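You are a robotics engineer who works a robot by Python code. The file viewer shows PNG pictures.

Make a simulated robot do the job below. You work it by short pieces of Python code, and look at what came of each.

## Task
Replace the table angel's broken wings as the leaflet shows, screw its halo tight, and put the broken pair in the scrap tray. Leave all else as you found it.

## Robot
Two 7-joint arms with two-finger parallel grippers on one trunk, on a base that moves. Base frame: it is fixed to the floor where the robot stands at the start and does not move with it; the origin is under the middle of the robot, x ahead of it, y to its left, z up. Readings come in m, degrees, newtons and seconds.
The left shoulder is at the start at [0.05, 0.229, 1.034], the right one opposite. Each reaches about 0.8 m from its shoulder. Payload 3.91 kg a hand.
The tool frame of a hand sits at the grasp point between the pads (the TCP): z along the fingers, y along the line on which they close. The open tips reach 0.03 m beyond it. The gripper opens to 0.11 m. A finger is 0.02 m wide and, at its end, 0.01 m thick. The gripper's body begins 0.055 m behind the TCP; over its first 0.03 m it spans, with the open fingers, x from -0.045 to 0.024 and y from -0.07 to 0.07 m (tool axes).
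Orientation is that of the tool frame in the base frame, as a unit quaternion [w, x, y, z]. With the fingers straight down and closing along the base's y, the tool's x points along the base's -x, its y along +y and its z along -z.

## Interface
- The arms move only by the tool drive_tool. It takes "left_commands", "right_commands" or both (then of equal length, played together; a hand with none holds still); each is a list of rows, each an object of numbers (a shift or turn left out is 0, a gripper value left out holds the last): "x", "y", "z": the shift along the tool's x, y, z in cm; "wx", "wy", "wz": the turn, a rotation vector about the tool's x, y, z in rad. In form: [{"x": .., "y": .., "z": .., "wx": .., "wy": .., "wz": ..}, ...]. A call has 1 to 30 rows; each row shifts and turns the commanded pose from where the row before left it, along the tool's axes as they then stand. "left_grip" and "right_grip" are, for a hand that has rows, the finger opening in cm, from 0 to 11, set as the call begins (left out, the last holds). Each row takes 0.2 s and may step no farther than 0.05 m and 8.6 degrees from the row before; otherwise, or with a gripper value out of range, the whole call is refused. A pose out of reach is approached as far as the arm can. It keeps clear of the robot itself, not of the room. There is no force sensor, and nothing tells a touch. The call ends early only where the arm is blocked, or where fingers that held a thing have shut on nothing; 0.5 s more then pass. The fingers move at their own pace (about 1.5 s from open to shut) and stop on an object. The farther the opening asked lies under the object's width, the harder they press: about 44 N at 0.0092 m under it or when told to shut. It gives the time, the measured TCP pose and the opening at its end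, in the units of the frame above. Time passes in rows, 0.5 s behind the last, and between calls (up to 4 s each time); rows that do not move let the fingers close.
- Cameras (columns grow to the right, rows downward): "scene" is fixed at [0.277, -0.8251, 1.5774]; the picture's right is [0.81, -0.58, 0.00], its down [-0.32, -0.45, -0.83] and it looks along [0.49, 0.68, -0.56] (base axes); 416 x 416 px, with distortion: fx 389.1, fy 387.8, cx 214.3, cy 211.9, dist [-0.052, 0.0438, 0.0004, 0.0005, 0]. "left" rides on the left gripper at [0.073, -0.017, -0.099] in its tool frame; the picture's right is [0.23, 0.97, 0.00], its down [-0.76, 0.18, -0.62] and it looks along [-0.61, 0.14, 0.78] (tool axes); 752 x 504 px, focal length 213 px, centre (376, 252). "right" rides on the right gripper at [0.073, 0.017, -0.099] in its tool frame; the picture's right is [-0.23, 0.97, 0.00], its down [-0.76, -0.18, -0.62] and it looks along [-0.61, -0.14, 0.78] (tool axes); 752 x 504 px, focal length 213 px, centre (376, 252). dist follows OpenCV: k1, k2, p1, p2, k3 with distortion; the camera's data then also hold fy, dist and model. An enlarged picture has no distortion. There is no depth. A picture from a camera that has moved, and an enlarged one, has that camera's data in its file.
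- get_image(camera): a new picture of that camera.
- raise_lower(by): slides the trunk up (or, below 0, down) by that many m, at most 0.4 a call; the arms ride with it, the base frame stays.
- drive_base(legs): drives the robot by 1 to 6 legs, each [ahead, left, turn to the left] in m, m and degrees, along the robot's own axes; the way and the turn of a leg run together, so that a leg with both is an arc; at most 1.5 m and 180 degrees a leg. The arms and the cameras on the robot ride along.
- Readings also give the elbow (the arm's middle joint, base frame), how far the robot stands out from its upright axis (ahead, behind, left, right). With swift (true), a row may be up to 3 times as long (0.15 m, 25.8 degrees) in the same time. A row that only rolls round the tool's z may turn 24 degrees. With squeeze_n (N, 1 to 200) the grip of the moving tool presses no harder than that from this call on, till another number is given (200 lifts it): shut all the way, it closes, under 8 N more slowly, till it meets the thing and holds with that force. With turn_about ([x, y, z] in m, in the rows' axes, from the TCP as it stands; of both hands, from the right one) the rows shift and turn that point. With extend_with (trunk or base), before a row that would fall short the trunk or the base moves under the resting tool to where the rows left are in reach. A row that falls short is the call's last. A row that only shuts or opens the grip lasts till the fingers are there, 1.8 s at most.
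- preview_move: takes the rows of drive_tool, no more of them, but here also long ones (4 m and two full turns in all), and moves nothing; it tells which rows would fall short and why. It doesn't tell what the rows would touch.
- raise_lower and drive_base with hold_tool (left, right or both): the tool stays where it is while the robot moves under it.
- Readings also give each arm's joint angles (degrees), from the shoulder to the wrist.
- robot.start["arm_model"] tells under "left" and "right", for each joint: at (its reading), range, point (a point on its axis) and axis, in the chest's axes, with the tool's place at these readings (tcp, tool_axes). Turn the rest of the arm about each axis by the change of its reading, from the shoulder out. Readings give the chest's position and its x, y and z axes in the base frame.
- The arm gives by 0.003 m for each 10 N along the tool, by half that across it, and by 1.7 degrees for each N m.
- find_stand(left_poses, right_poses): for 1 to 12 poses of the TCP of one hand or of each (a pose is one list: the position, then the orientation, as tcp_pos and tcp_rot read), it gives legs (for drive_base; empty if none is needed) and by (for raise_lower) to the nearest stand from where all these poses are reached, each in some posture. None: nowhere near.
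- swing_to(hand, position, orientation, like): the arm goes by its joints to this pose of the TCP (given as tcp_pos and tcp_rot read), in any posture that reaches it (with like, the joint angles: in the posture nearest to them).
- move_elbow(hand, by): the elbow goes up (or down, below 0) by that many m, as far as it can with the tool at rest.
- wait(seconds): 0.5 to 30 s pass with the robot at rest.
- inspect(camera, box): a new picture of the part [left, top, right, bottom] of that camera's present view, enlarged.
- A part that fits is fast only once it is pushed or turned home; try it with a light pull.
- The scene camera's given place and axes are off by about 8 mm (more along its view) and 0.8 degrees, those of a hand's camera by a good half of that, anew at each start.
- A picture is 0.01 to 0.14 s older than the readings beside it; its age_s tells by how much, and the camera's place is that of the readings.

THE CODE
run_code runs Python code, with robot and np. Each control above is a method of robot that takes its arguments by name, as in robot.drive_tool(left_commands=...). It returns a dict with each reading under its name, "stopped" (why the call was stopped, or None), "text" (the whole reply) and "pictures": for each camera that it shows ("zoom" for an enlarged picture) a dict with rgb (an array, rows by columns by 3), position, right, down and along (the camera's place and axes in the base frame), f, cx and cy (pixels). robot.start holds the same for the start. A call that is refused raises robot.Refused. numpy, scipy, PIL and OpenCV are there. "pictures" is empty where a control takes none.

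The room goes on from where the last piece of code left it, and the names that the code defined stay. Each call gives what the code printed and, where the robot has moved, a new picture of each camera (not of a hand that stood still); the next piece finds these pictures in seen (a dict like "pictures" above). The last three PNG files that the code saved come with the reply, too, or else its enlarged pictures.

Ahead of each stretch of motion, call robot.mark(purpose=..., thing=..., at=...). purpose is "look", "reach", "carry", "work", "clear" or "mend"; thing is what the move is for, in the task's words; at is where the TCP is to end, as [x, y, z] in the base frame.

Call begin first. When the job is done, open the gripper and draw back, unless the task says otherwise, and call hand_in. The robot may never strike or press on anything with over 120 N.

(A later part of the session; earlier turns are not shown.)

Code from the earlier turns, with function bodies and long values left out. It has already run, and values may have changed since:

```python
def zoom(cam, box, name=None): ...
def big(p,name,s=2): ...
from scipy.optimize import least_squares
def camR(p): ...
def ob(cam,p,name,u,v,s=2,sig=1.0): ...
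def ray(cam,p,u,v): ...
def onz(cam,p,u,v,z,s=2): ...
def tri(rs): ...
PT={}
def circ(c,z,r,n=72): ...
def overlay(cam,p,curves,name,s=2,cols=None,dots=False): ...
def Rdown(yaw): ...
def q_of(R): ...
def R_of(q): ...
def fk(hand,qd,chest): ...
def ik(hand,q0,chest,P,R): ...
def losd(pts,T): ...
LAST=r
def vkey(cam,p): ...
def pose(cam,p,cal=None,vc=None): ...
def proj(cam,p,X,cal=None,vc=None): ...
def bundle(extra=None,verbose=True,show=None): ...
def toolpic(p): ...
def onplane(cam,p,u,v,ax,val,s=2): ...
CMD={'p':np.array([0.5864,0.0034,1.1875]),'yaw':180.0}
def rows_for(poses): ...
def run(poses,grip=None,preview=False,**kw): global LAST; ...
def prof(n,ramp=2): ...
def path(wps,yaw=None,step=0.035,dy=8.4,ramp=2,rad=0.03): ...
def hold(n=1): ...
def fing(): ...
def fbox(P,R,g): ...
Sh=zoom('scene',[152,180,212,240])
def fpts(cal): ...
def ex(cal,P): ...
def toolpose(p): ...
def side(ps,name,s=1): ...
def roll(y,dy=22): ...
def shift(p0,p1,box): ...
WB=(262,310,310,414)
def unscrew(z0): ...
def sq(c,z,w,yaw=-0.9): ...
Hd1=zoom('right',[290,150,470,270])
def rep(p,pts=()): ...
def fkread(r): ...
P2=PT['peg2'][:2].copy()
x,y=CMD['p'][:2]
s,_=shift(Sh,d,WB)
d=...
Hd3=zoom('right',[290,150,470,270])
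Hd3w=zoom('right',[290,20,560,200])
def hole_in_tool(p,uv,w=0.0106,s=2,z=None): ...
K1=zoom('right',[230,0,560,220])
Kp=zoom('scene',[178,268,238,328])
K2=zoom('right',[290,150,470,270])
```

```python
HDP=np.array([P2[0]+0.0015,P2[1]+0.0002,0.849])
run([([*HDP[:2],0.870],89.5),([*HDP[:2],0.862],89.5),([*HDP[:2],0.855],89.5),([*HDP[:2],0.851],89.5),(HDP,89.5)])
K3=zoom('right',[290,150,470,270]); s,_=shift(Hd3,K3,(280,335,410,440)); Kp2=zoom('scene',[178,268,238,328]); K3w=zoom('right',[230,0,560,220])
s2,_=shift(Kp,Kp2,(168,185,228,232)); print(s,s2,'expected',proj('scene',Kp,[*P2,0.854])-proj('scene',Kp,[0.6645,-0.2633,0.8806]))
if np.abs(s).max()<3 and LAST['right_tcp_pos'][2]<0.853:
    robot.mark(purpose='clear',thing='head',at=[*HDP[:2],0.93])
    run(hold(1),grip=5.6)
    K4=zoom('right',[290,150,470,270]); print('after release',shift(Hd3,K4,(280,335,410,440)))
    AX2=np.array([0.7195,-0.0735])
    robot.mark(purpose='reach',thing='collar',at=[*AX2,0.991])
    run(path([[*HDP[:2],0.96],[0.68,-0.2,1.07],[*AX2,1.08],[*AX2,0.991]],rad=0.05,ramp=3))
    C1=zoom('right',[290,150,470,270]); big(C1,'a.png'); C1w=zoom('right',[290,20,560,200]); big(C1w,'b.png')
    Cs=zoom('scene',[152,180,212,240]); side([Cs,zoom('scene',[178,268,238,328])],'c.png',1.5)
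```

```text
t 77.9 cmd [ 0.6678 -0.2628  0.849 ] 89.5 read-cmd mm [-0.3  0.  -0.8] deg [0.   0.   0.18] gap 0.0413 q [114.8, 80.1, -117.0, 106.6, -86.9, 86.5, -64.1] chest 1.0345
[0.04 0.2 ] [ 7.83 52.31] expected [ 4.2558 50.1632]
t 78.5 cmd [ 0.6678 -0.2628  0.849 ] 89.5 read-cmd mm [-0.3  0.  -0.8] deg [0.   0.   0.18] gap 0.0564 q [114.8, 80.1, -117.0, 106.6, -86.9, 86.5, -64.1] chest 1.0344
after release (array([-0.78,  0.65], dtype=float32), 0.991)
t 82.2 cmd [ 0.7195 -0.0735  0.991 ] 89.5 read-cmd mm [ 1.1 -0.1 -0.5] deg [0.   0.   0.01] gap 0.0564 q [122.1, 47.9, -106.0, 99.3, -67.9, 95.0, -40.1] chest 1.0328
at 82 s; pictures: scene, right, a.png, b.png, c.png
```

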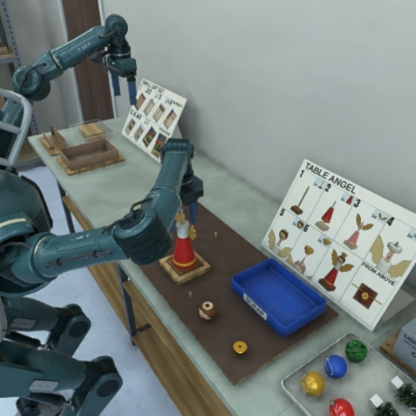

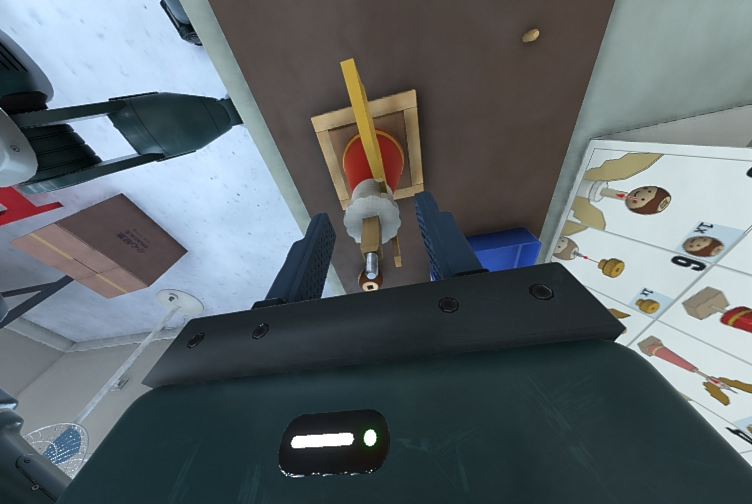

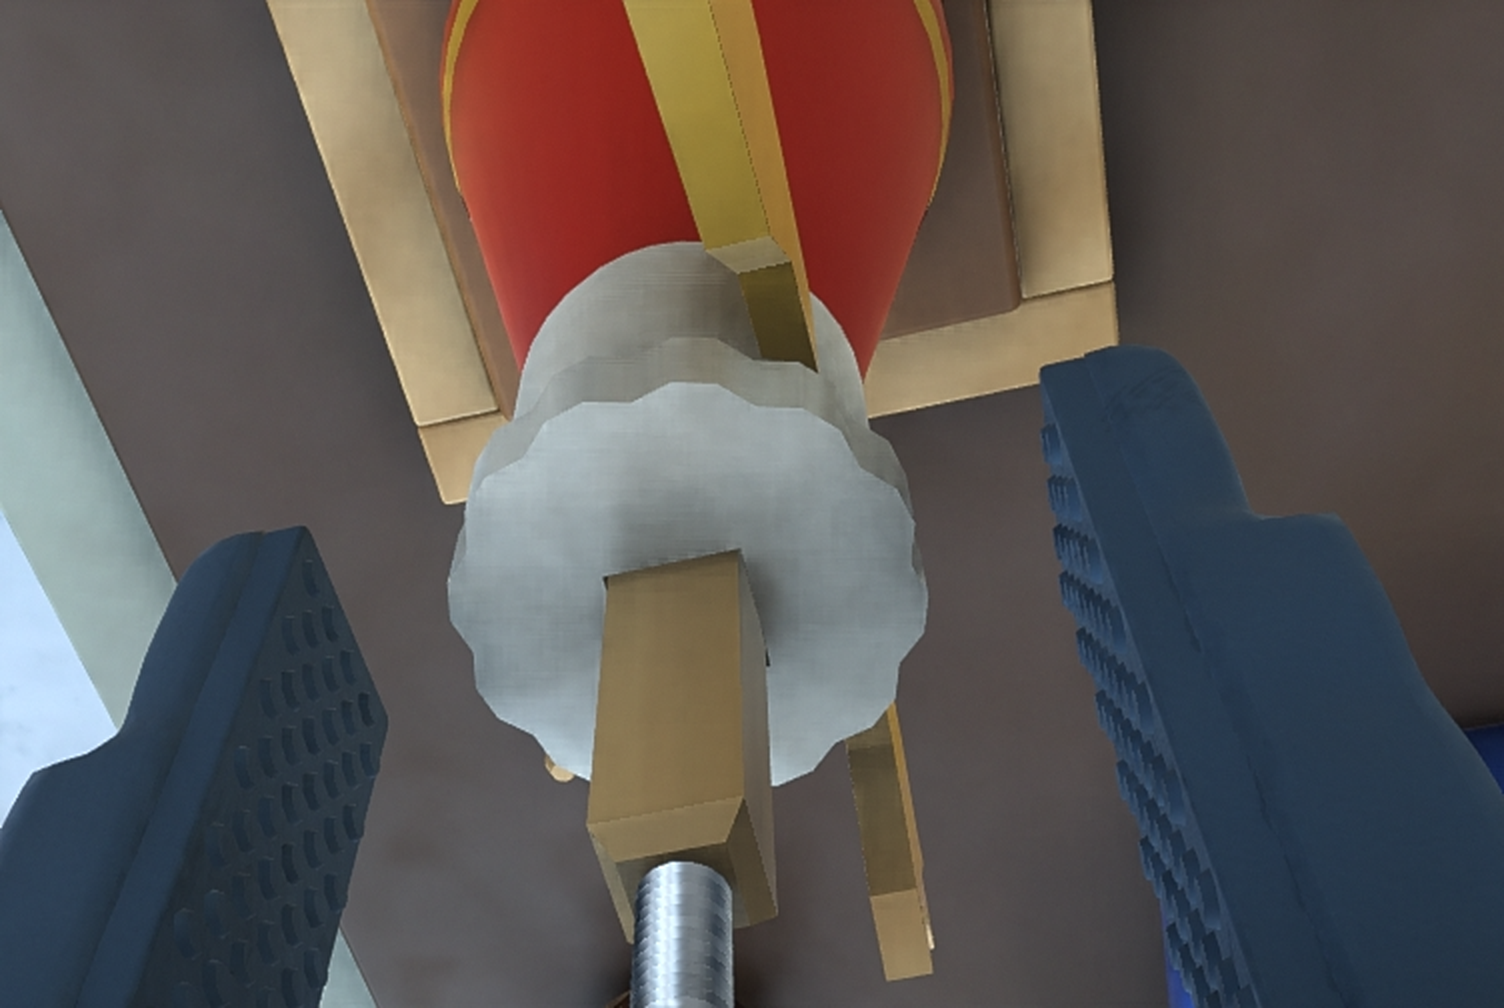

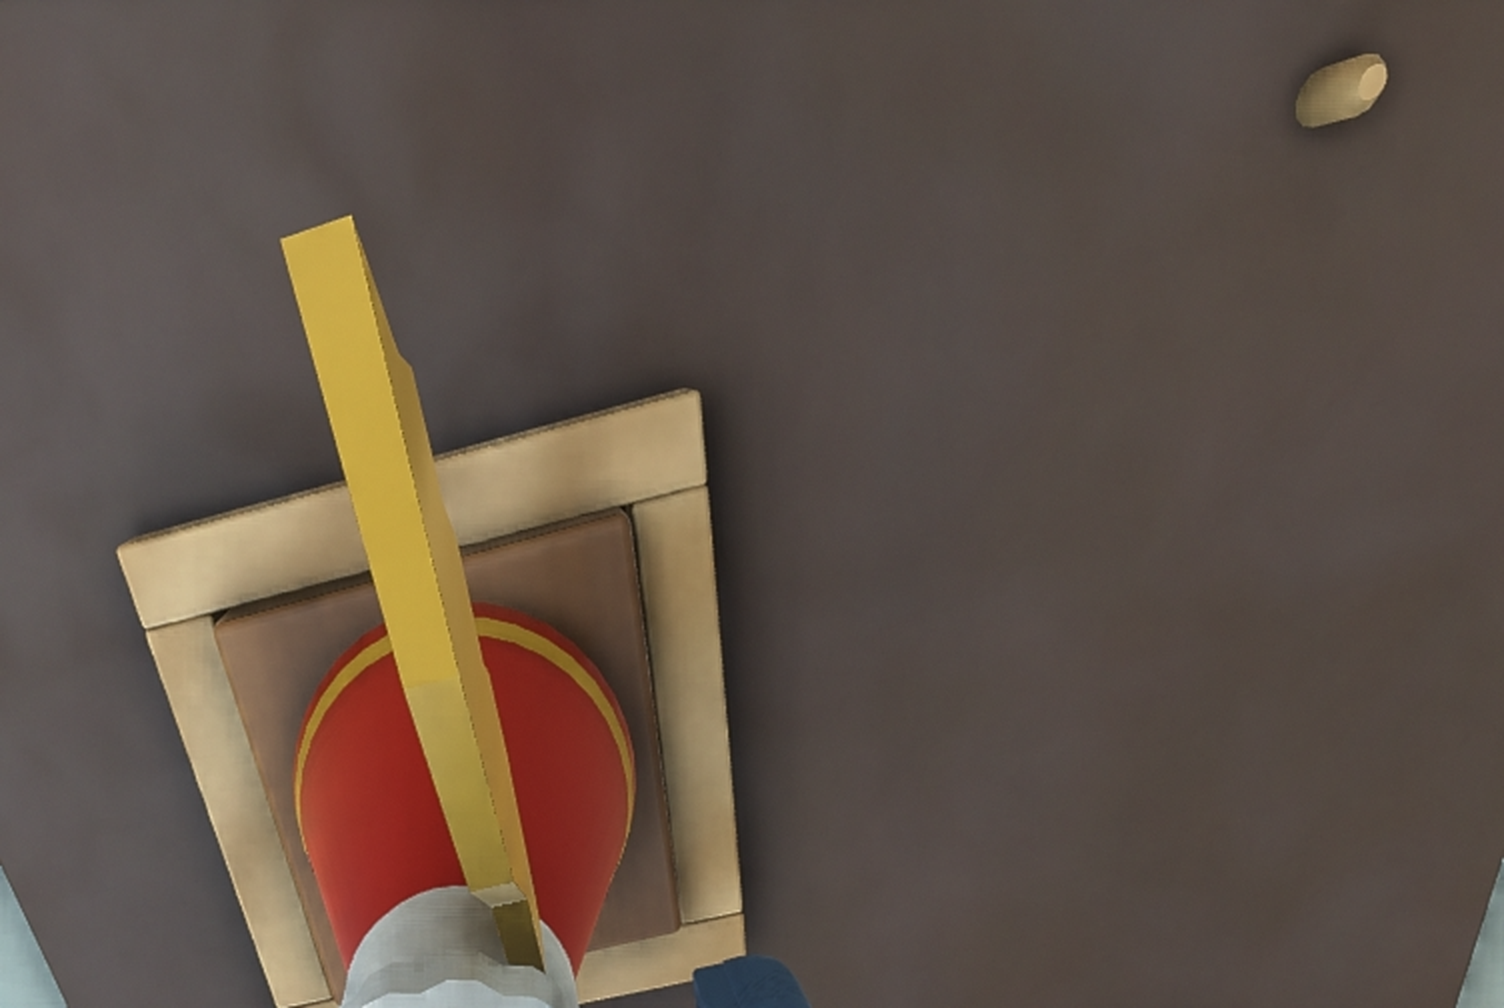

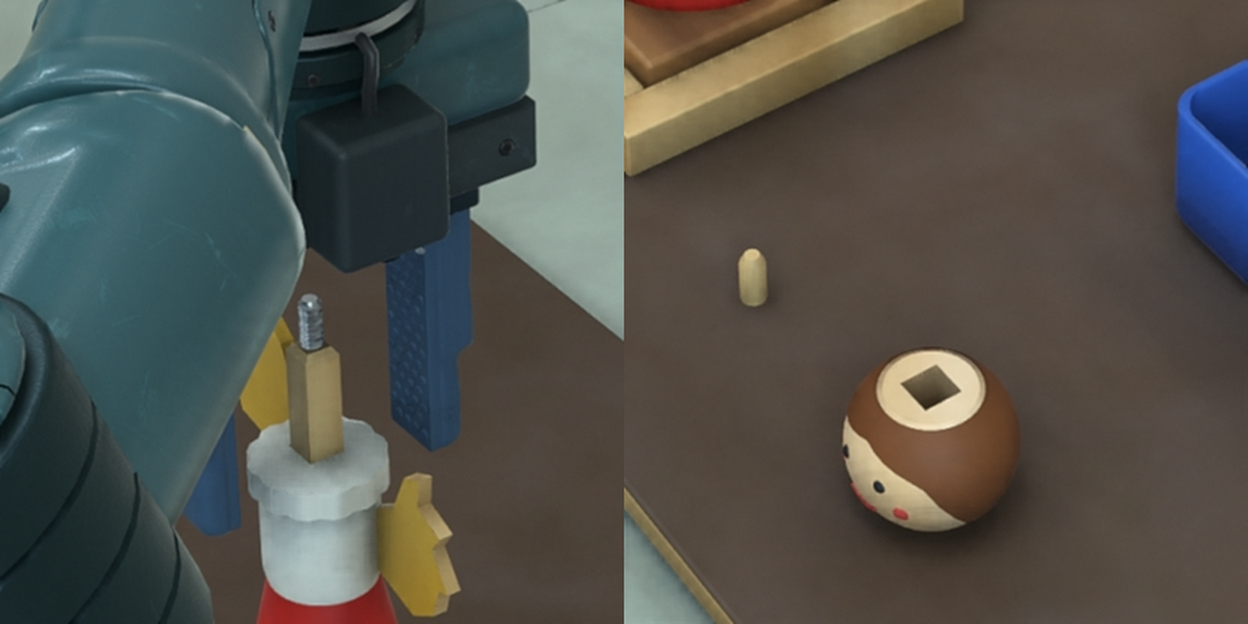

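```python
nan=np.nan
for n,u,v in [('fr_nr',444,504)]: ob('right',C1,n,u,v,sig=2)
for n,u,v in [('fr_nl',117,551),('fr_fl',700,393),('peg3',1373,81.5)]: ob('right',C1w,n,u,v,sig=2 if n[:2]=='fr' else 1)
C1b=zoom('right',[320,220,440,300]); big(C1b,'a.png',1)
Cs2=zoom('scene',[165,199,203,237]); big(Cs2,'b.png',3)
hole_in_tool(C1,[(603,577),(741,548),(770,665),(nan,nan)])
hole_in_tool(C1,[(587,825),(744,797),(777,913),(nan,nan)],w=0.010)
```

```text
hole in tool mm [-0.97 -0.67 17.28] roll -0.21 res 0.25
hole in tool mm [ -1.77  -0.84 -11.93] roll -0.35 res 0.74
at 82 s; pictures: a.png, b.png
```

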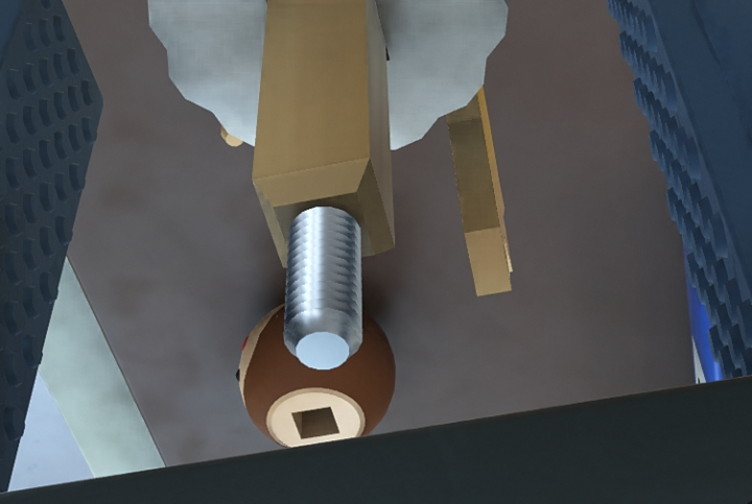

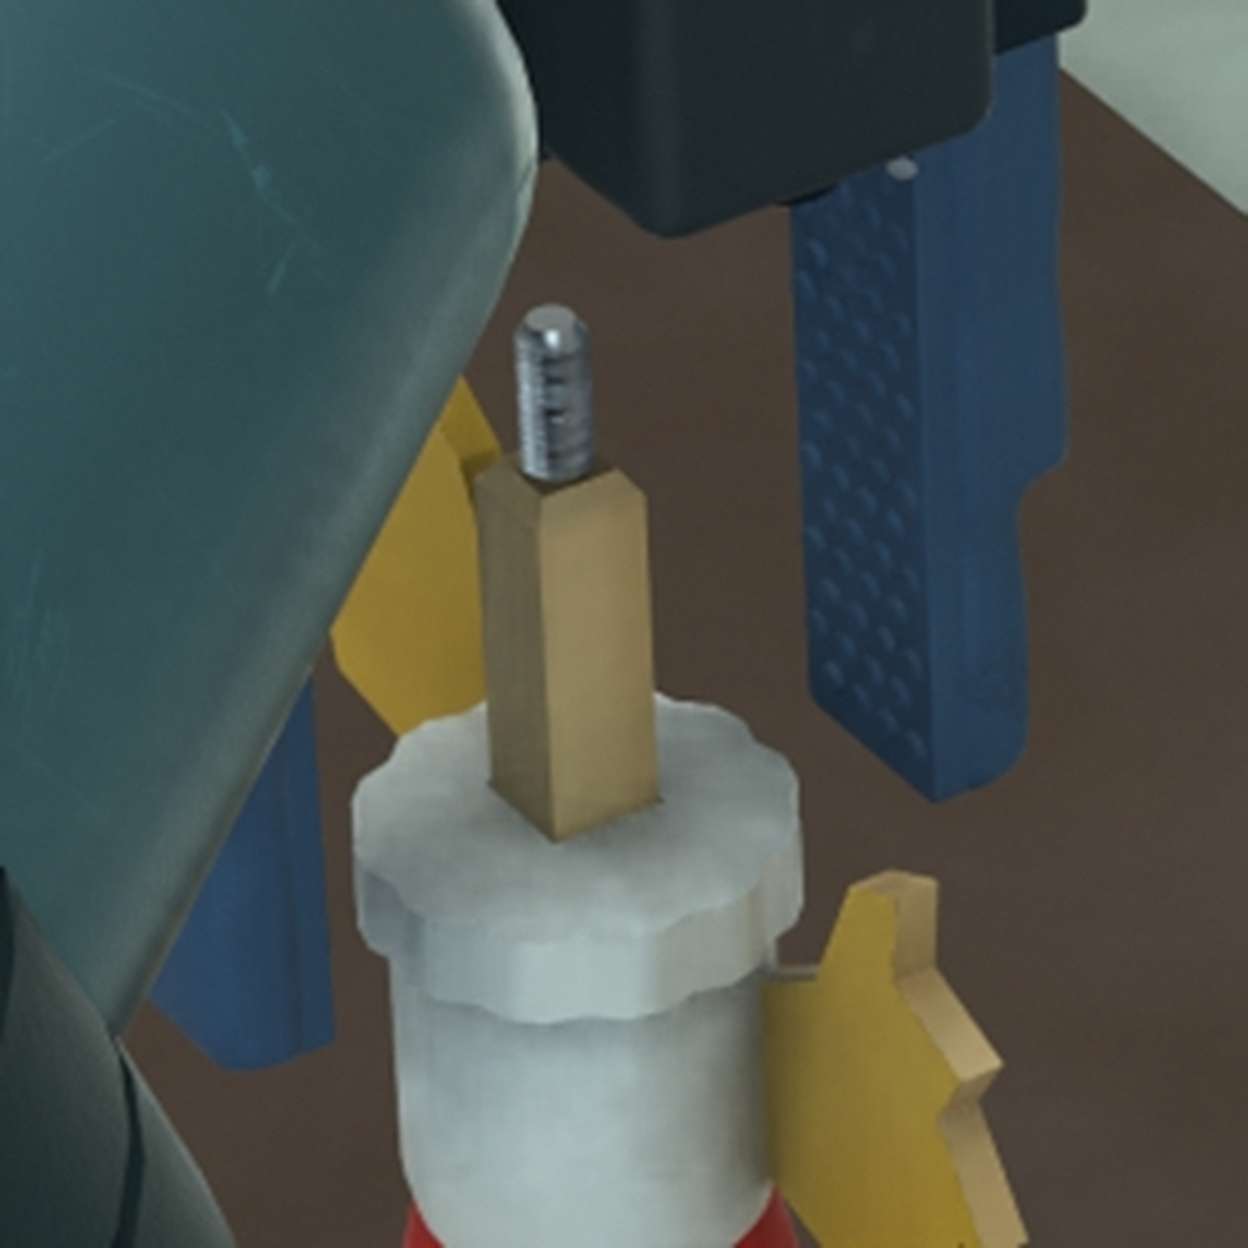

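```python
ob('right',C1b,'stud2',322.5,350,s=1); ob('scene',Cs2,'stud2',551,320,s=3)
for n,u,v in [('c_nl',603,577),('c_fr',770,665),('r_nl',587,825),('r_fr',777,913),('r_nr',627,940)]: ob('right',C1,n,u,v)
for n,u,v in [('c_nl',486,784),('c_fr',665,799),('r_nl',474,483),('r_fr',646,496),('r_nr',540,537)]: ob('scene',Cs2,n,u,v,s=3)
bundle(ex,show=['stud','stud2','c_nl','c_fr','r_nl','r_fr','r_nr','lab1','nw']); rep(C1,['stud2','c_nl','c_fr','r_nl','r_fr']);
```

```text
scene [ 2.5 -2.9 10.7] [ 0.37  0.21 -0.03] +- [1.4 2.4 2. ] [0.07 0.08 0.06]
left [-4.2 -0.3  7.5] [-0.32  0.36  0.41] +- [0.9 1.7 2.1] [0.08 0.09 0.08]
right [1.2 4.5 1.7] [-0.16  0.32 -0.03] +- [0.3 1.6 2. ] [0.04 0.06 0.07]
c_fr [ 0.7243 -0.0796  0.9731] [0.3 0.4 2.6] maxres [0.1 0.2]
c_nl [ 0.7136 -0.0691  0.9729] [0.3 0.4 2.6] maxres [0.1 0.1]
lab1 [0.6208 0.2273 0.8168] [0.6 0.6 2.7] maxres [0.3 0.3 0.3 0.  0.1 0.1]
nw [0.7023 0.1361 0.8443] [0.5 0.5 2.6] maxres [0.3 0.3 0.2 0.4 0.1 0.4]
r_fr [ 0.724  -0.0794  1.003 ] [0.3 0.4 2.6] maxres [0.1 0.2]
r_nl [ 0.7139 -0.0696  1.0029] [0.3 0.4 2.6] maxres [0.2 0.4]
r_nr [ 0.7138 -0.0794  1.0029] [0.3 0.4 2.6] maxres [0.2 0.3]
stud [ 0.7188 -0.0743  1.0192] [0.4 0.4 2.6] maxres [0.1 0.2]
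stud2 [ 0.7189 -0.0745  1.0193] [0.3 0.4 2.6] maxres [0.1 0.2]
tool [ 0.7197 -0.0733  0.9904] minus cmd mm [ 0.18  0.24 -0.56] deg [-0.13  0.02  0.08]
stud2 in tool [ -1.32  -0.77 -28.81]
c_nl in tool [ 4.18 -6.08 17.51]
c_fr in tool [-6.29  4.64 17.39]
r_nl in tool [  3.59  -5.84 -12.43]
r_fr in tool [ -6.15   4.32 -12.52]
at 82 s; pictures: none, as the robot has not moved
```

```python
AX2=np.array([0.7191,-0.0743]); CP=np.array([0.666,-0.330])
run([([*AX2,0.9925],89.5)]*5,grip=0,squeeze_n=15)
C2=zoom('right',[290,150,470,270])
robot.mark(purpose='carry',thing='collar',at=[*CP,0.843])
run([([*AX2,0.996],89.5),([*AX2,1.003],89.5)])
d=zoom('scene',[152,180,212,240]); s,_=shift(Sh,d,WB); print(s)
if s[1]>-2:
    run(path([[*AX2,1.056]],step=0.012,ramp=1))
    d=zoom('scene',[152,180,212,240]); print(shift(Sh,d,WB))
C3=zoom('right',[290,150,470,270]); C3w=zoom('right',[290,20,560,200]); big(C3,'a.png'); big(C2,'b.png',1); big(d,'c.png'); C3s=d
```

```text
t 83.7 cmd [ 0.7191 -0.0743  0.9925] 89.5 read-cmd mm [ 0.8 -0.5 -1.7] deg [0.   0.   0.01] gap 0.0373 q [122.2, 48.0, -105.9, 99.3, -67.9, 95.2, -40.3] chest 1.0328
t 84.5 cmd [ 0.7191 -0.0743  1.003 ] 89.5 read-cmd mm [ 0.1 -1.8 -1. ] deg [0.   0.   0.18] gap 0.0369 q [123.0, 47.7, -105.2, 98.3, -67.2, 96.6, -40.6] chest 1.0328
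[ 1.04 -0.52]
t 86.0 cmd [ 0.7191 -0.0743  1.056 ] 89.5 read-cmd mm [ 0.  -0.5 -1.4] deg [ 0.08 -0.08  0.01] gap 0.0369 q [127.5, 45.0, -103.5, 92.4, -63.4, 102.4, -42.4] chest 1.033
(array([ 1.4 , -0.11], dtype=float32), 0.989)
at 86 s; pictures: scene, right, a.png, b.png, c.png
```

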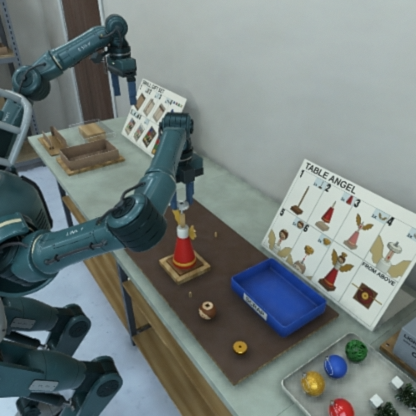

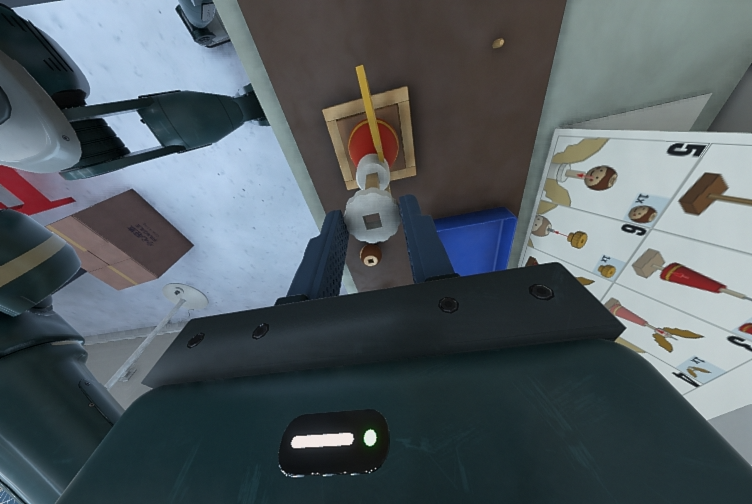

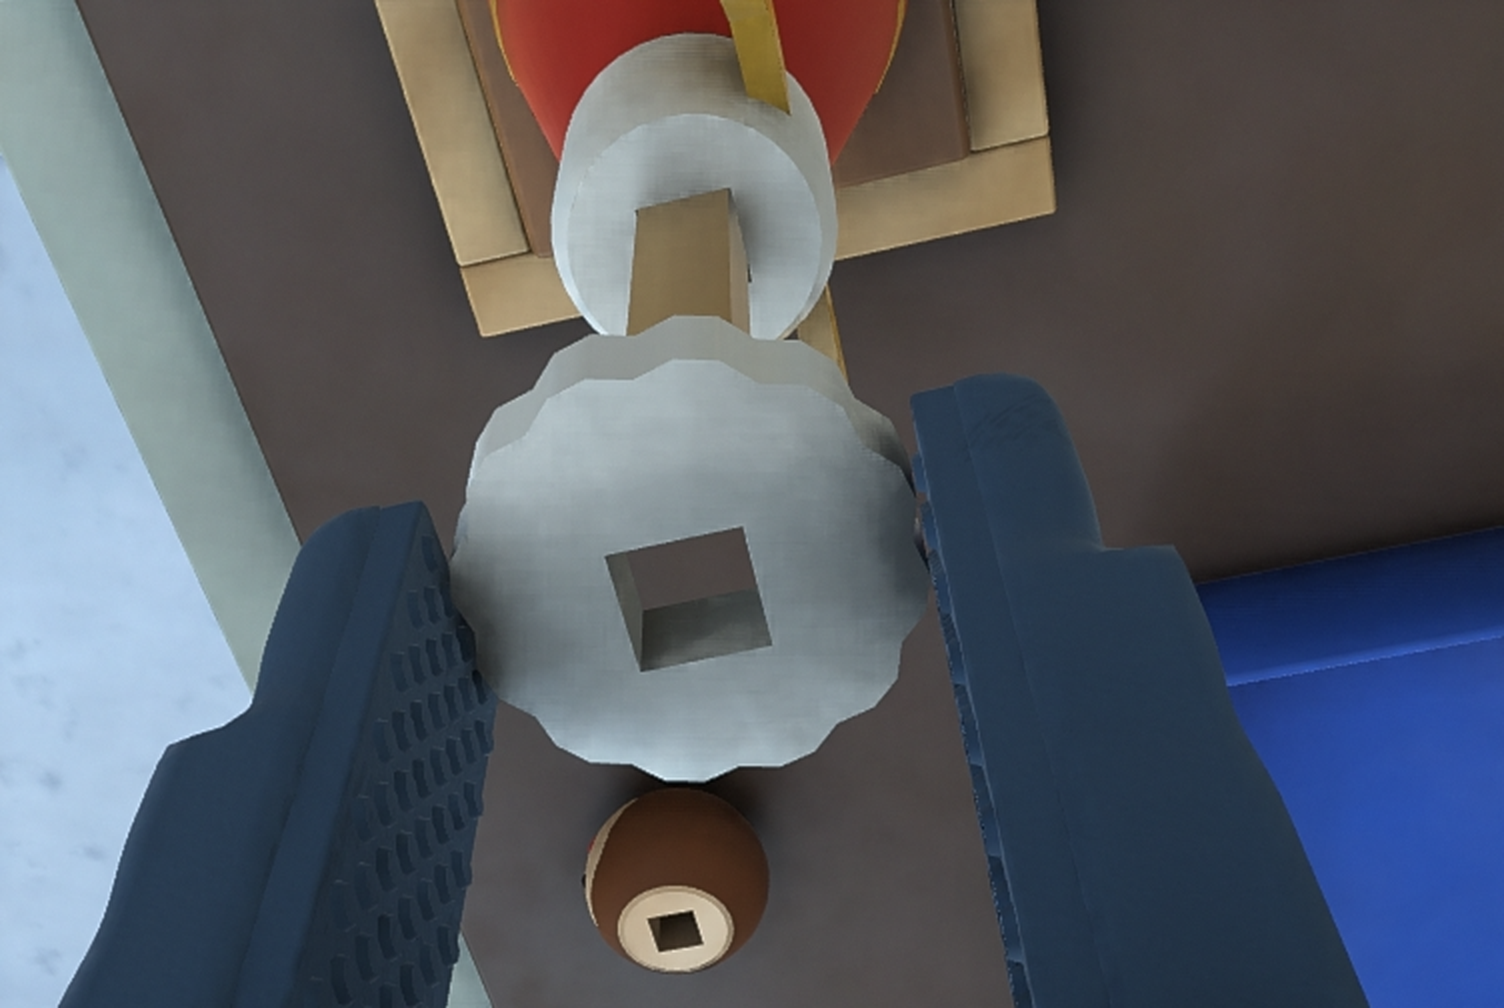

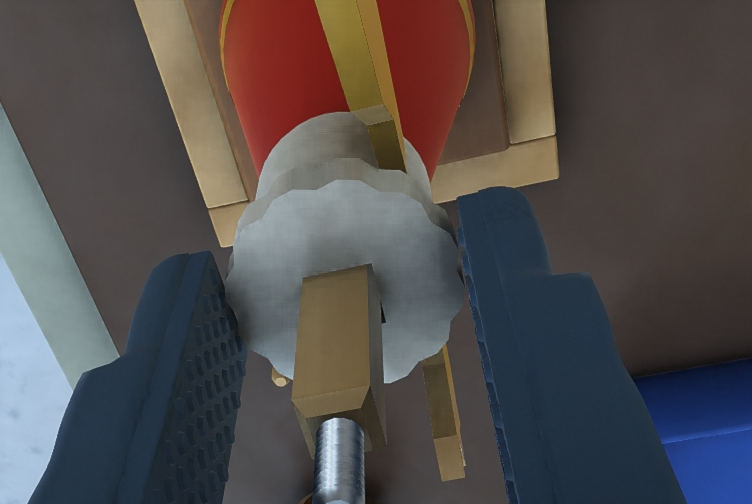

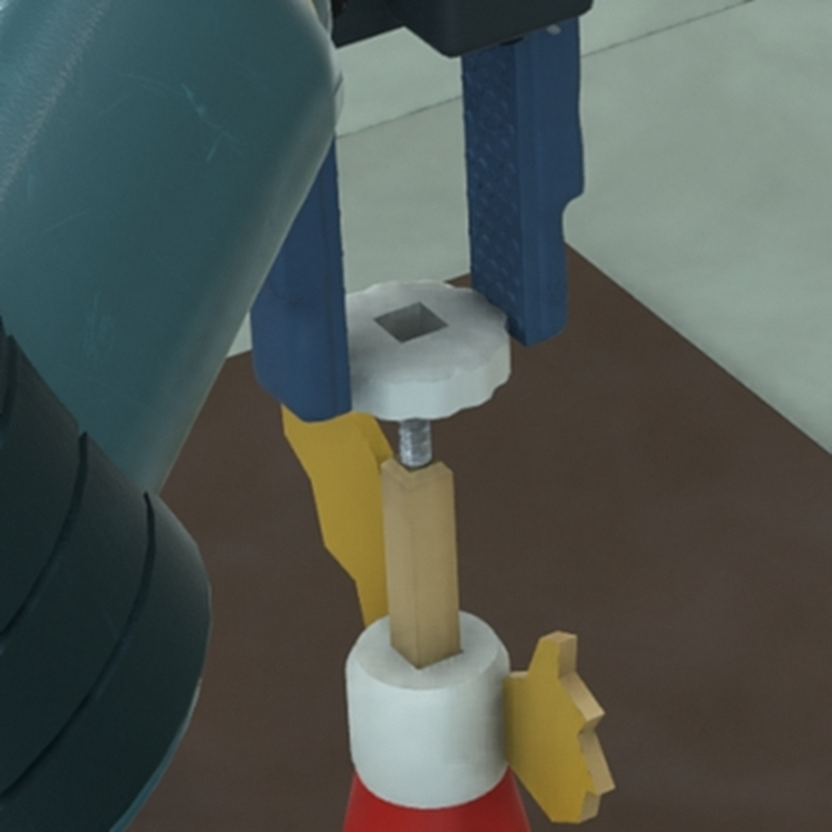

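```python
hc=hole_in_tool(C3,[(604.5,555.5),(743,526.5),(772,645),(639.5,671)])
zc=0.8168+0.008+hc[2]-0.0003
ps=path([[*AX2,1.07],[0.68,-0.22,1.05],[*CP,0.95],[*CP,zc+0.012]],rad=0.06,ramp=3)+[([*CP,zc+0.006],89.5),([*CP,zc+0.002],89.5),([*CP,zc],89.5)]
run(ps)
C4=zoom('right',[290,150,470,270]); print(shift(C3,C4,(285,245,400,350)))
C4s=zoom('scene',[192,295,252,355]); C4w=zoom('right',[300,30,630,250])
overlay('scene',C4s,[sq(CP,0.8248,.0106)],'a.png',2,dots=True); big(C4w,'b.png')
```

```text
hole in tool mm [ 0.59 -0.17 17.64] roll 0.04 res 0.28
t 89.8 cmd [ 0.666  -0.33    0.8421] 89.5 read-cmd mm [1.  1.3 3.2] deg [-0.16 -0.16  0.01] gap 0.0369 q [111.0, 84.4, -112.5, 97.7, -88.4, 88.1, -76.7] chest 1.0333
(array([0.02, 0.21], dtype=float32), 0.936)
at 90 s; pictures: scene, right, a.png, b.png
```

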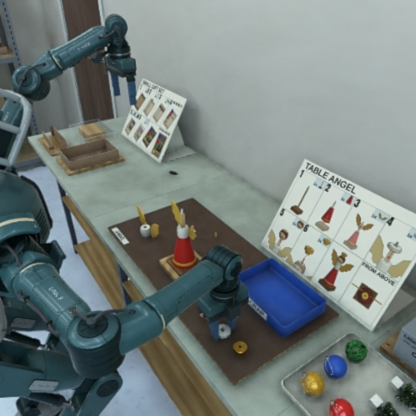

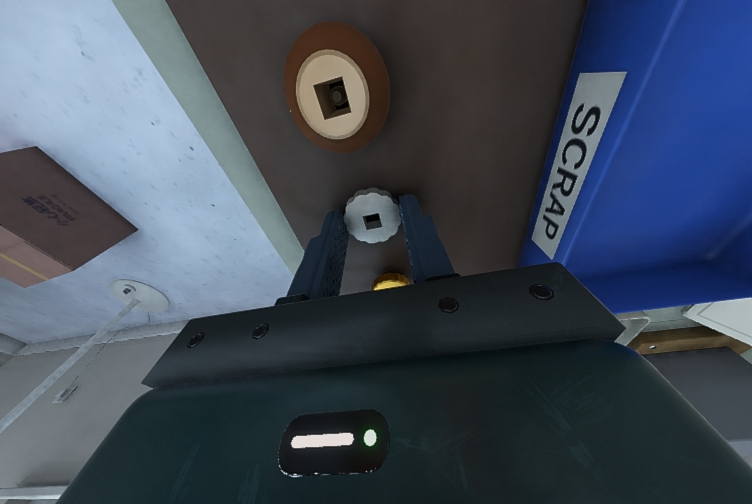

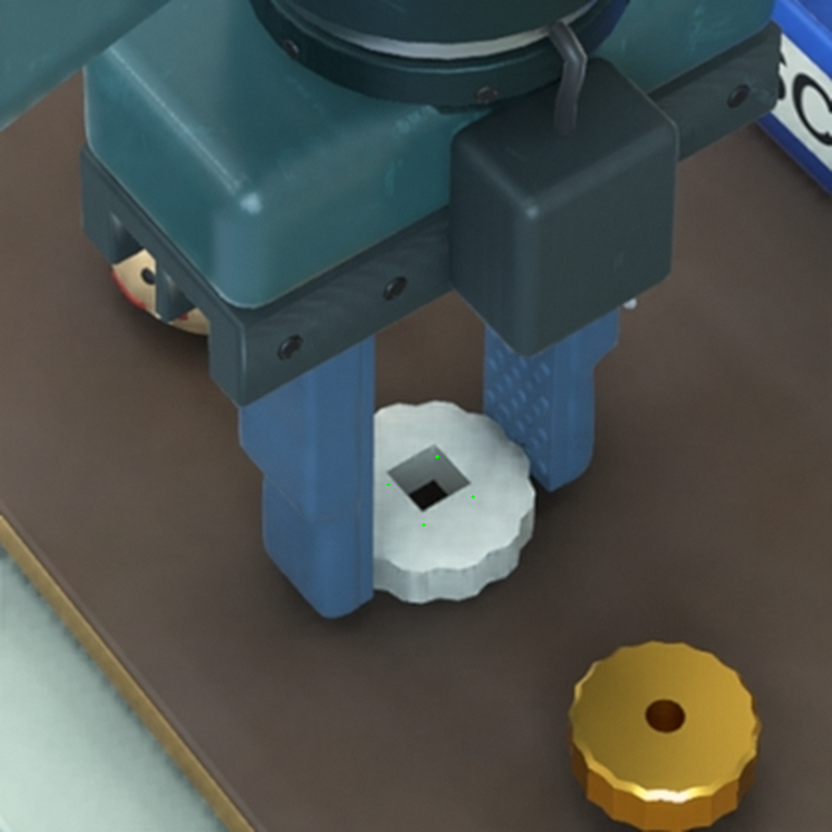

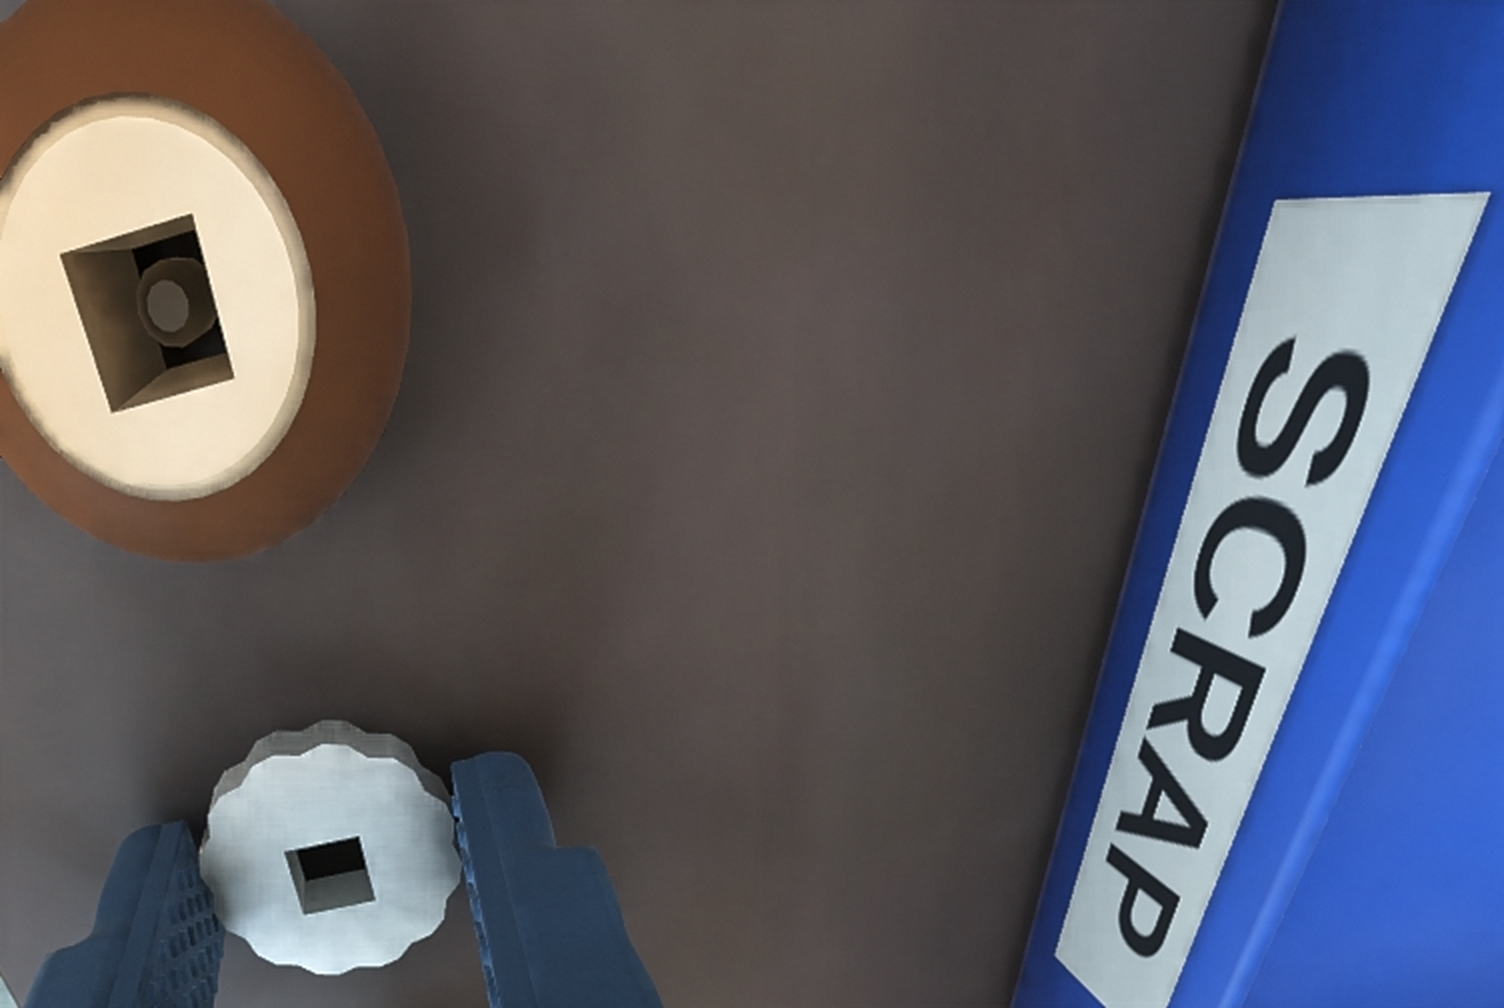

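```python
for n,u,v in [('peg2',167,306),('sc4',1274.5,200),('sc1',1491,192),('sc3',1055,955)]: ob('right',C4w,n,u,v)
ob('right',C4,'c2_nl',604.5,555.9);ob('right',C4,'c2_fr',772,645.4);ob('scene',C4s,'c2_nl',386,472.5);ob('scene',C4s,'c2_fr',471,483)
bundle(ex,show=['peg2','c2_nl','c2_fr','lab1']); rep(C4w,['c2_nl','c2_fr']); print(fkread(LAST)-CMD['p'])
```

```text
scene [ 2.4 -2.9 10.4] [ 0.37  0.22 -0.03] +- [1.4 2.4 2. ] [0.07 0.08 0.05]
left [-4.3 -0.3  7.5] [-0.32  0.35  0.42] +- [0.9 1.7 2.1] [0.08 0.09 0.08]
right [1.2 4.5 1.7] [-0.16  0.31 -0.02] +- [0.3 1.6 2. ] [0.04 0.05 0.07]
c2_fr [ 0.6708 -0.3353  0.8285] [0.4 0.4 2.6] maxres [0.  0.1]
c2_nl [ 0.6602 -0.3247  0.8284] [0.4 0.4 2.6] maxres [0. 0.]
lab1 [0.6209 0.2272 0.8168] [0.6 0.6 2.6] maxres [0.2 0.3 0.3 0.  0.1 0.1]
peg2 [ 0.666  -0.2632  0.8315] [0.3 0.3 2.6] maxres [0.2 0.3 0.1 0.3 0.2 0.4 0.2]
tool [ 0.6657 -0.3302  0.8467] minus cmd mm [-0.26 -0.2   4.55] deg [-0.18 -0.19  0.03]
c2_nl in tool [ 5.51 -5.64 18.31]
c2_fr in tool [-5.02  5.05 18.19]
[-0.001  -0.0001  0.0031]
at 90 s; pictures: none, as the robot has not moved
```

```python
run([([*CP,zc-0.002],89.5),([*CP,zc-0.0032],89.5)])
C5=zoom('right',[290,150,470,270]); print(shift(C4,C5,(285,245,400,350)))
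C5s=zoom('scene',[192,295,252,355]); print(shift(C4s,C5s,(190,215,240,260)),proj('scene',C4s,[0.6655,-.33,0.8248])-proj('scene',C4s,[0.6655,-.33,0.8284]))
side([C4s,C5s],'a.png',1.5)
```

```text
t 90.5 cmd [ 0.666  -0.33    0.8389] 89.5 read-cmd mm [-0.8  0.5  5.7] deg [-0.16 -0.16  0.01] gap 0.037 q [110.7, 84.4, -112.5, 97.7, -88.5, 87.7, -76.7] chest 1.0343
(array([0.19, 8.23], dtype=float32), 0.999)
(array([ 0.04, -0.07], dtype=float32), 1.0) [-0.1517  6.8689]
at 91 s; pictures: scene, a.png
```

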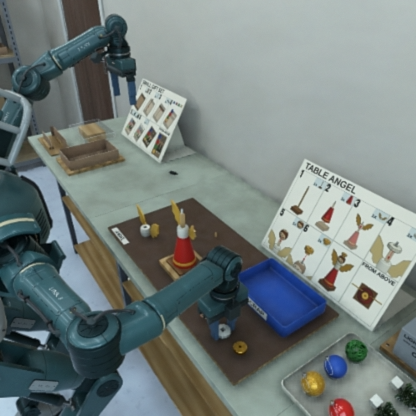

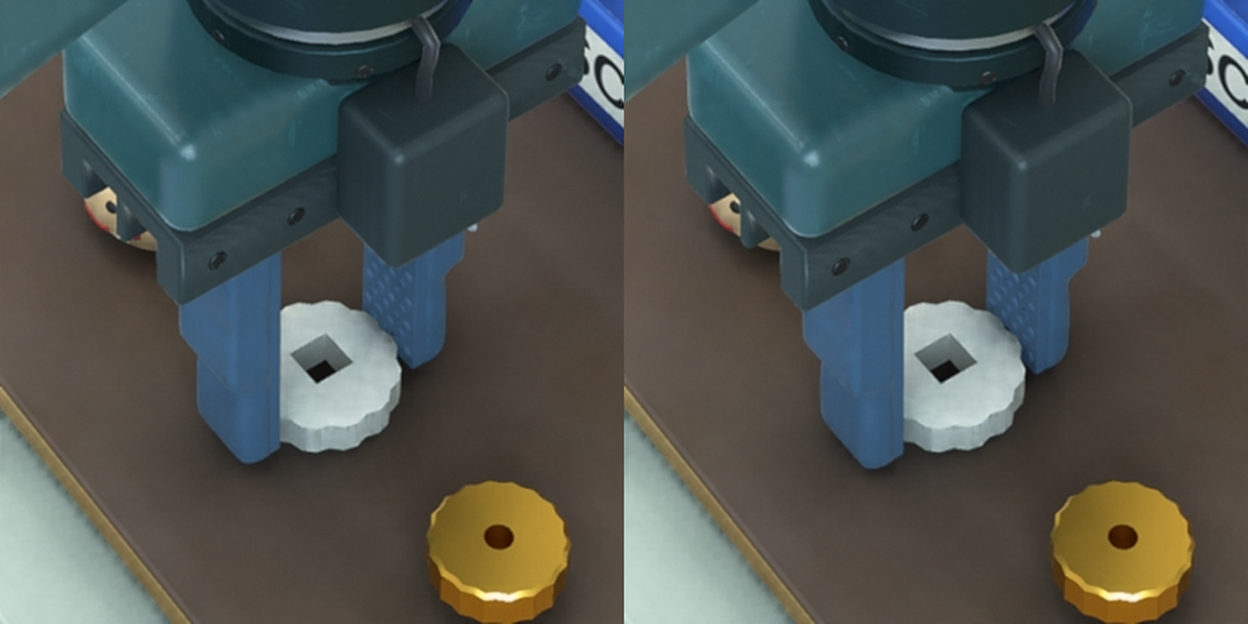

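```python
robot.mark(purpose='clear',thing='collar',at=[*CP,0.93])
run([([*CP,0.8445],89.5)])
run(hold(1),grip=5.2)
C6=zoom('right',[290,150,470,270]); print('after release',shift(C4,C6,(285,245,400,350)))
robot.mark(purpose='reach',thing='broken wings',at=[*AX2,0.971])
run(path([[*CP,0.95],[0.68,-0.22,1.07],[*AX2,1.08],[*AX2,0.971]],rad=0.05,ramp=3))
B1=zoom('right',[290,150,470,270]); big(B1,'a.png'); B1w=zoom('right',[290,20,560,200])
Bs=zoom('scene',[152,190,212,250]); C6s=zoom('scene',[192,295,252,355]); side([Bs,C6s],'c.png',1.5)
```

```text
t 91.0 cmd [ 0.666  -0.33    0.8445] 89.5 read-cmd mm [-0.7  0.4  0. ] deg [-0.08  0.08  0.01] gap 0.0371 q [110.7, 84.4, -112.4, 97.7, -88.4, 88.0, -76.6] chest 1.0335
t 91.5 cmd [ 0.666  -0.33    0.8445] 89.5 read-cmd mm [-0.8  0.3 -0.1] deg [-0.08  0.08  0.01] gap 0.0518 q [110.7, 84.4, -112.4, 97.7, -88.4, 88.0, -76.6] chest 1.0337
after release (array([1.39, 8.45], dtype=float32), 0.994)
t 95.6 cmd [ 0.7191 -0.0743  0.971 ] 89.5 read-cmd mm [-1.3  0.1 -0.9] deg [-0.16  0.    0.01] gap 0.0518 q [120.5, 49.0, -106.9, 101.4, -69.7, 92.9, -39.6] chest 1.0349
at 96 s; pictures: scene, right, a.png, c.png
```

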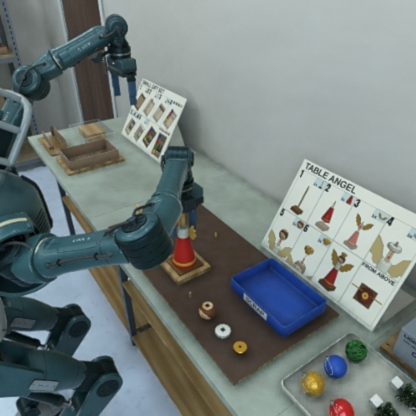

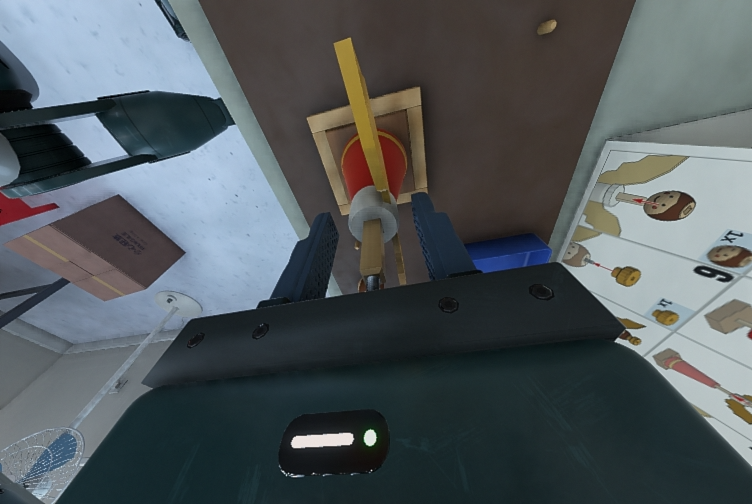

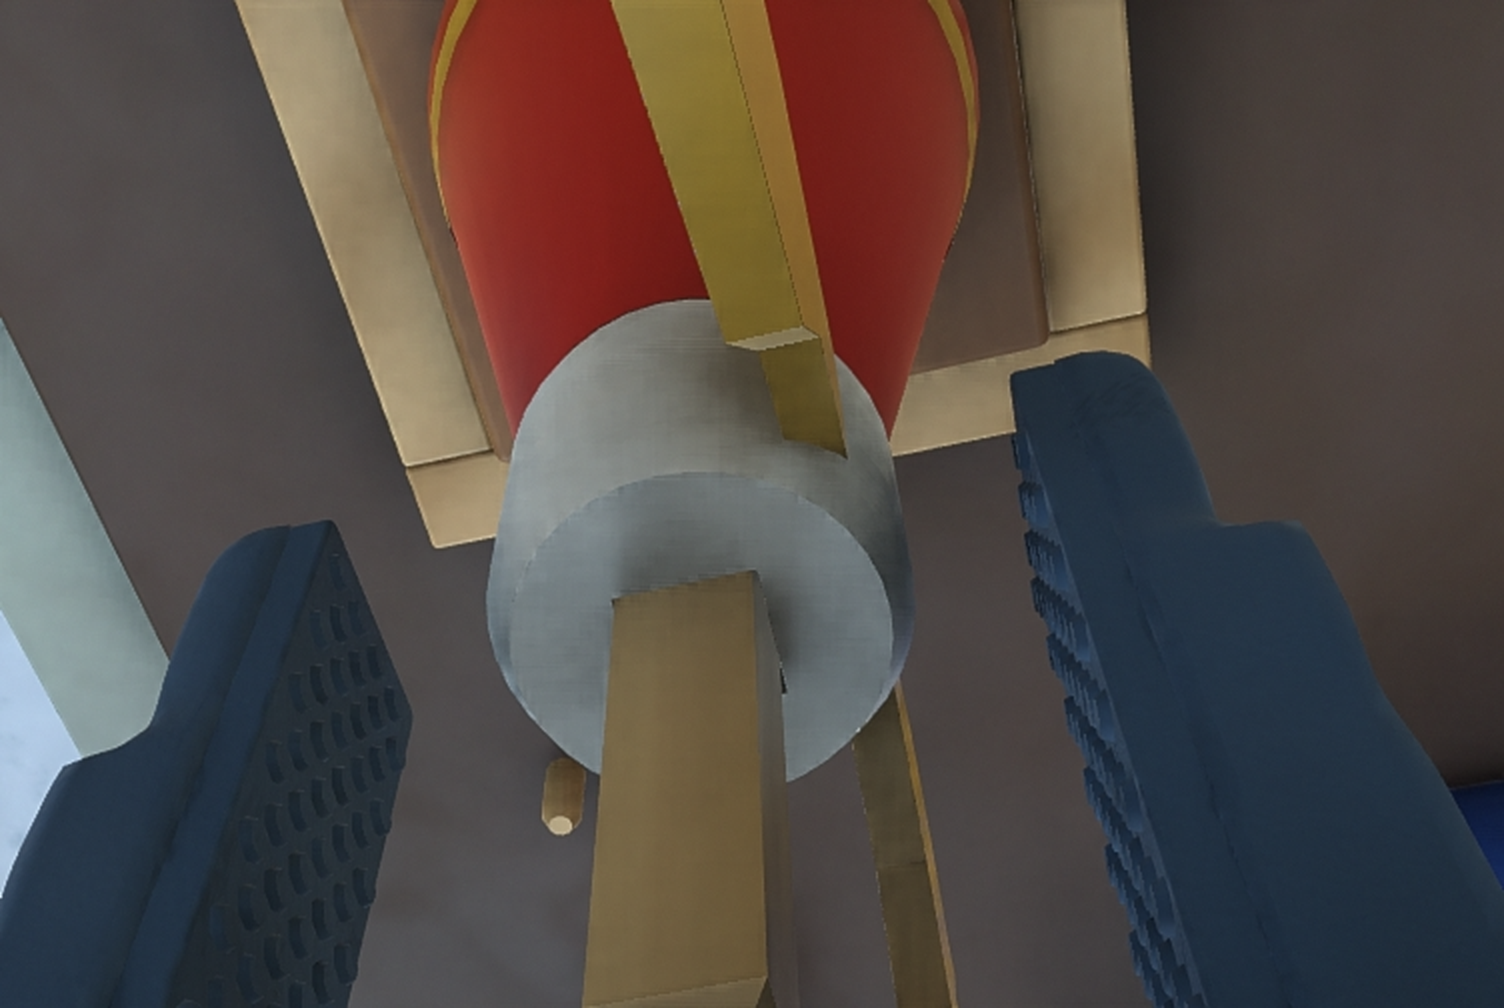

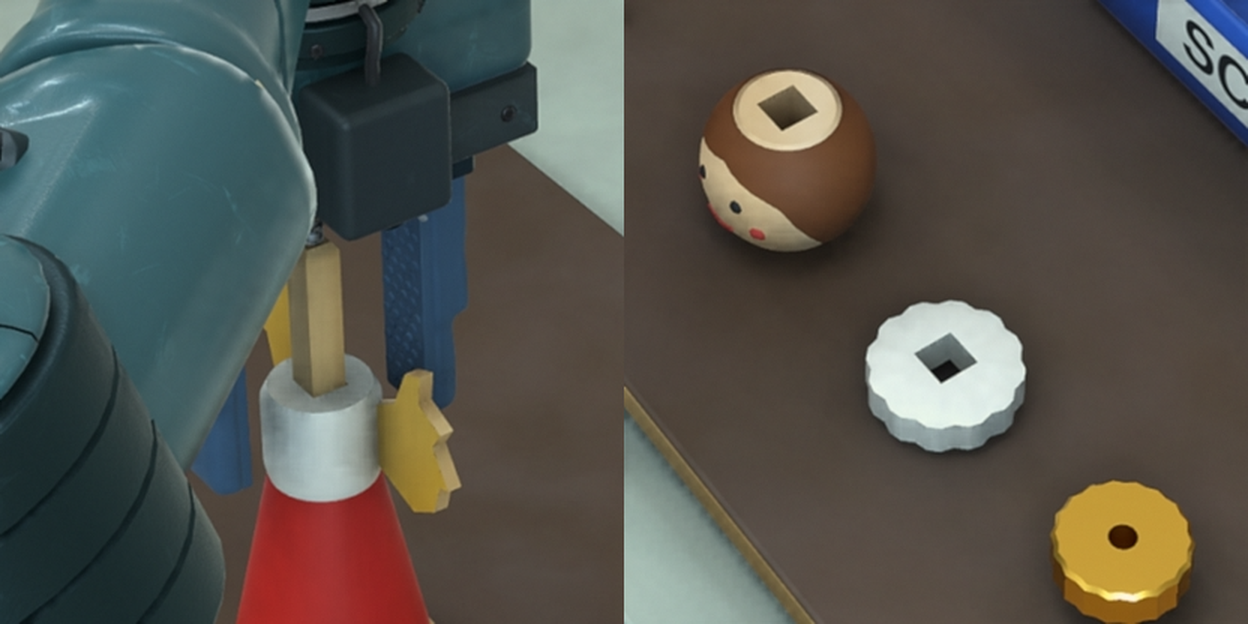

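```python
hb=hole_in_tool(B1,[(611,600),(757,570),(787,692),(nan,nan)])
tgt=CMD['p']+Rdown(89.5)@np.array([hb[0],hb[1]+0.0002,0])*0.8; print(tgt)
run([(tgt,89.5)]*5,grip=0,squeeze_n=20)
B2=zoom('right',[290,150,470,270]); Sb3=zoom('scene',[150,225,220,295]); BB=(150,205,320,300)
TP=np.array([0.83,-0.335])
robot.mark(purpose='carry',thing='broken wings',at=[*TP,0.858])
run([([*tgt[:2],0.975],89.5),([*tgt[:2],0.982],89.5)])
s,_=shift(Sb3,zoom('scene',[150,225,220,295]),BB); print(s)
if s[1]>-2:
    run(path([[*tgt[:2],1.068]],step=0.014,ramp=1))
    print(shift(Sb3,zoom('scene',[150,225,220,295]),BB))
B3=zoom('right',[290,150,470,270]); B3w=zoom('right',[290,20,560,200]); big(B3,'a.png'); B3s=zoom('scene',[152,180,212,240]); big(B3s,'c.png')
```

```text
hole in tool mm [1.21 0.87 9.78] roll -0.19 res 0.23
[ 0.72   -0.0733  0.971 ]
t 97.1 cmd [ 0.72   -0.0733  0.971 ] 89.5 read-cmd mm [ 0.2 -1.4  0. ] deg [-0.08  0.08  0.01] gap 0.031 q [120.2, 48.7, -106.8, 101.0, -69.7, 92.9, -39.6] chest 1.0349
t 97.9 cmd [ 0.72   -0.0733  0.982 ] 89.5 read-cmd mm [-1.1 -1.2 -0.7] deg [-0.16  0.16  0.01] gap 0.0309 q [121.1, 48.4, -106.0, 100.1, -68.8, 94.3, -39.9] chest 1.0349
[ 0.01 -0.01]
t 100.0 cmd [ 0.72   -0.0733  1.068 ] 89.5 read-cmd mm [ 0.  -0.4 -0.8] deg [-0.08  0.08  0.01] gap 0.0309 q [128.2, 44.0, -102.8, 90.4, -62.7, 104.1, -42.9] chest 1.0345
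(array([ 0.02, -0.04], dtype=float32), 0.998)
at 100 s; pictures: scene, right, a.png, c.png
```

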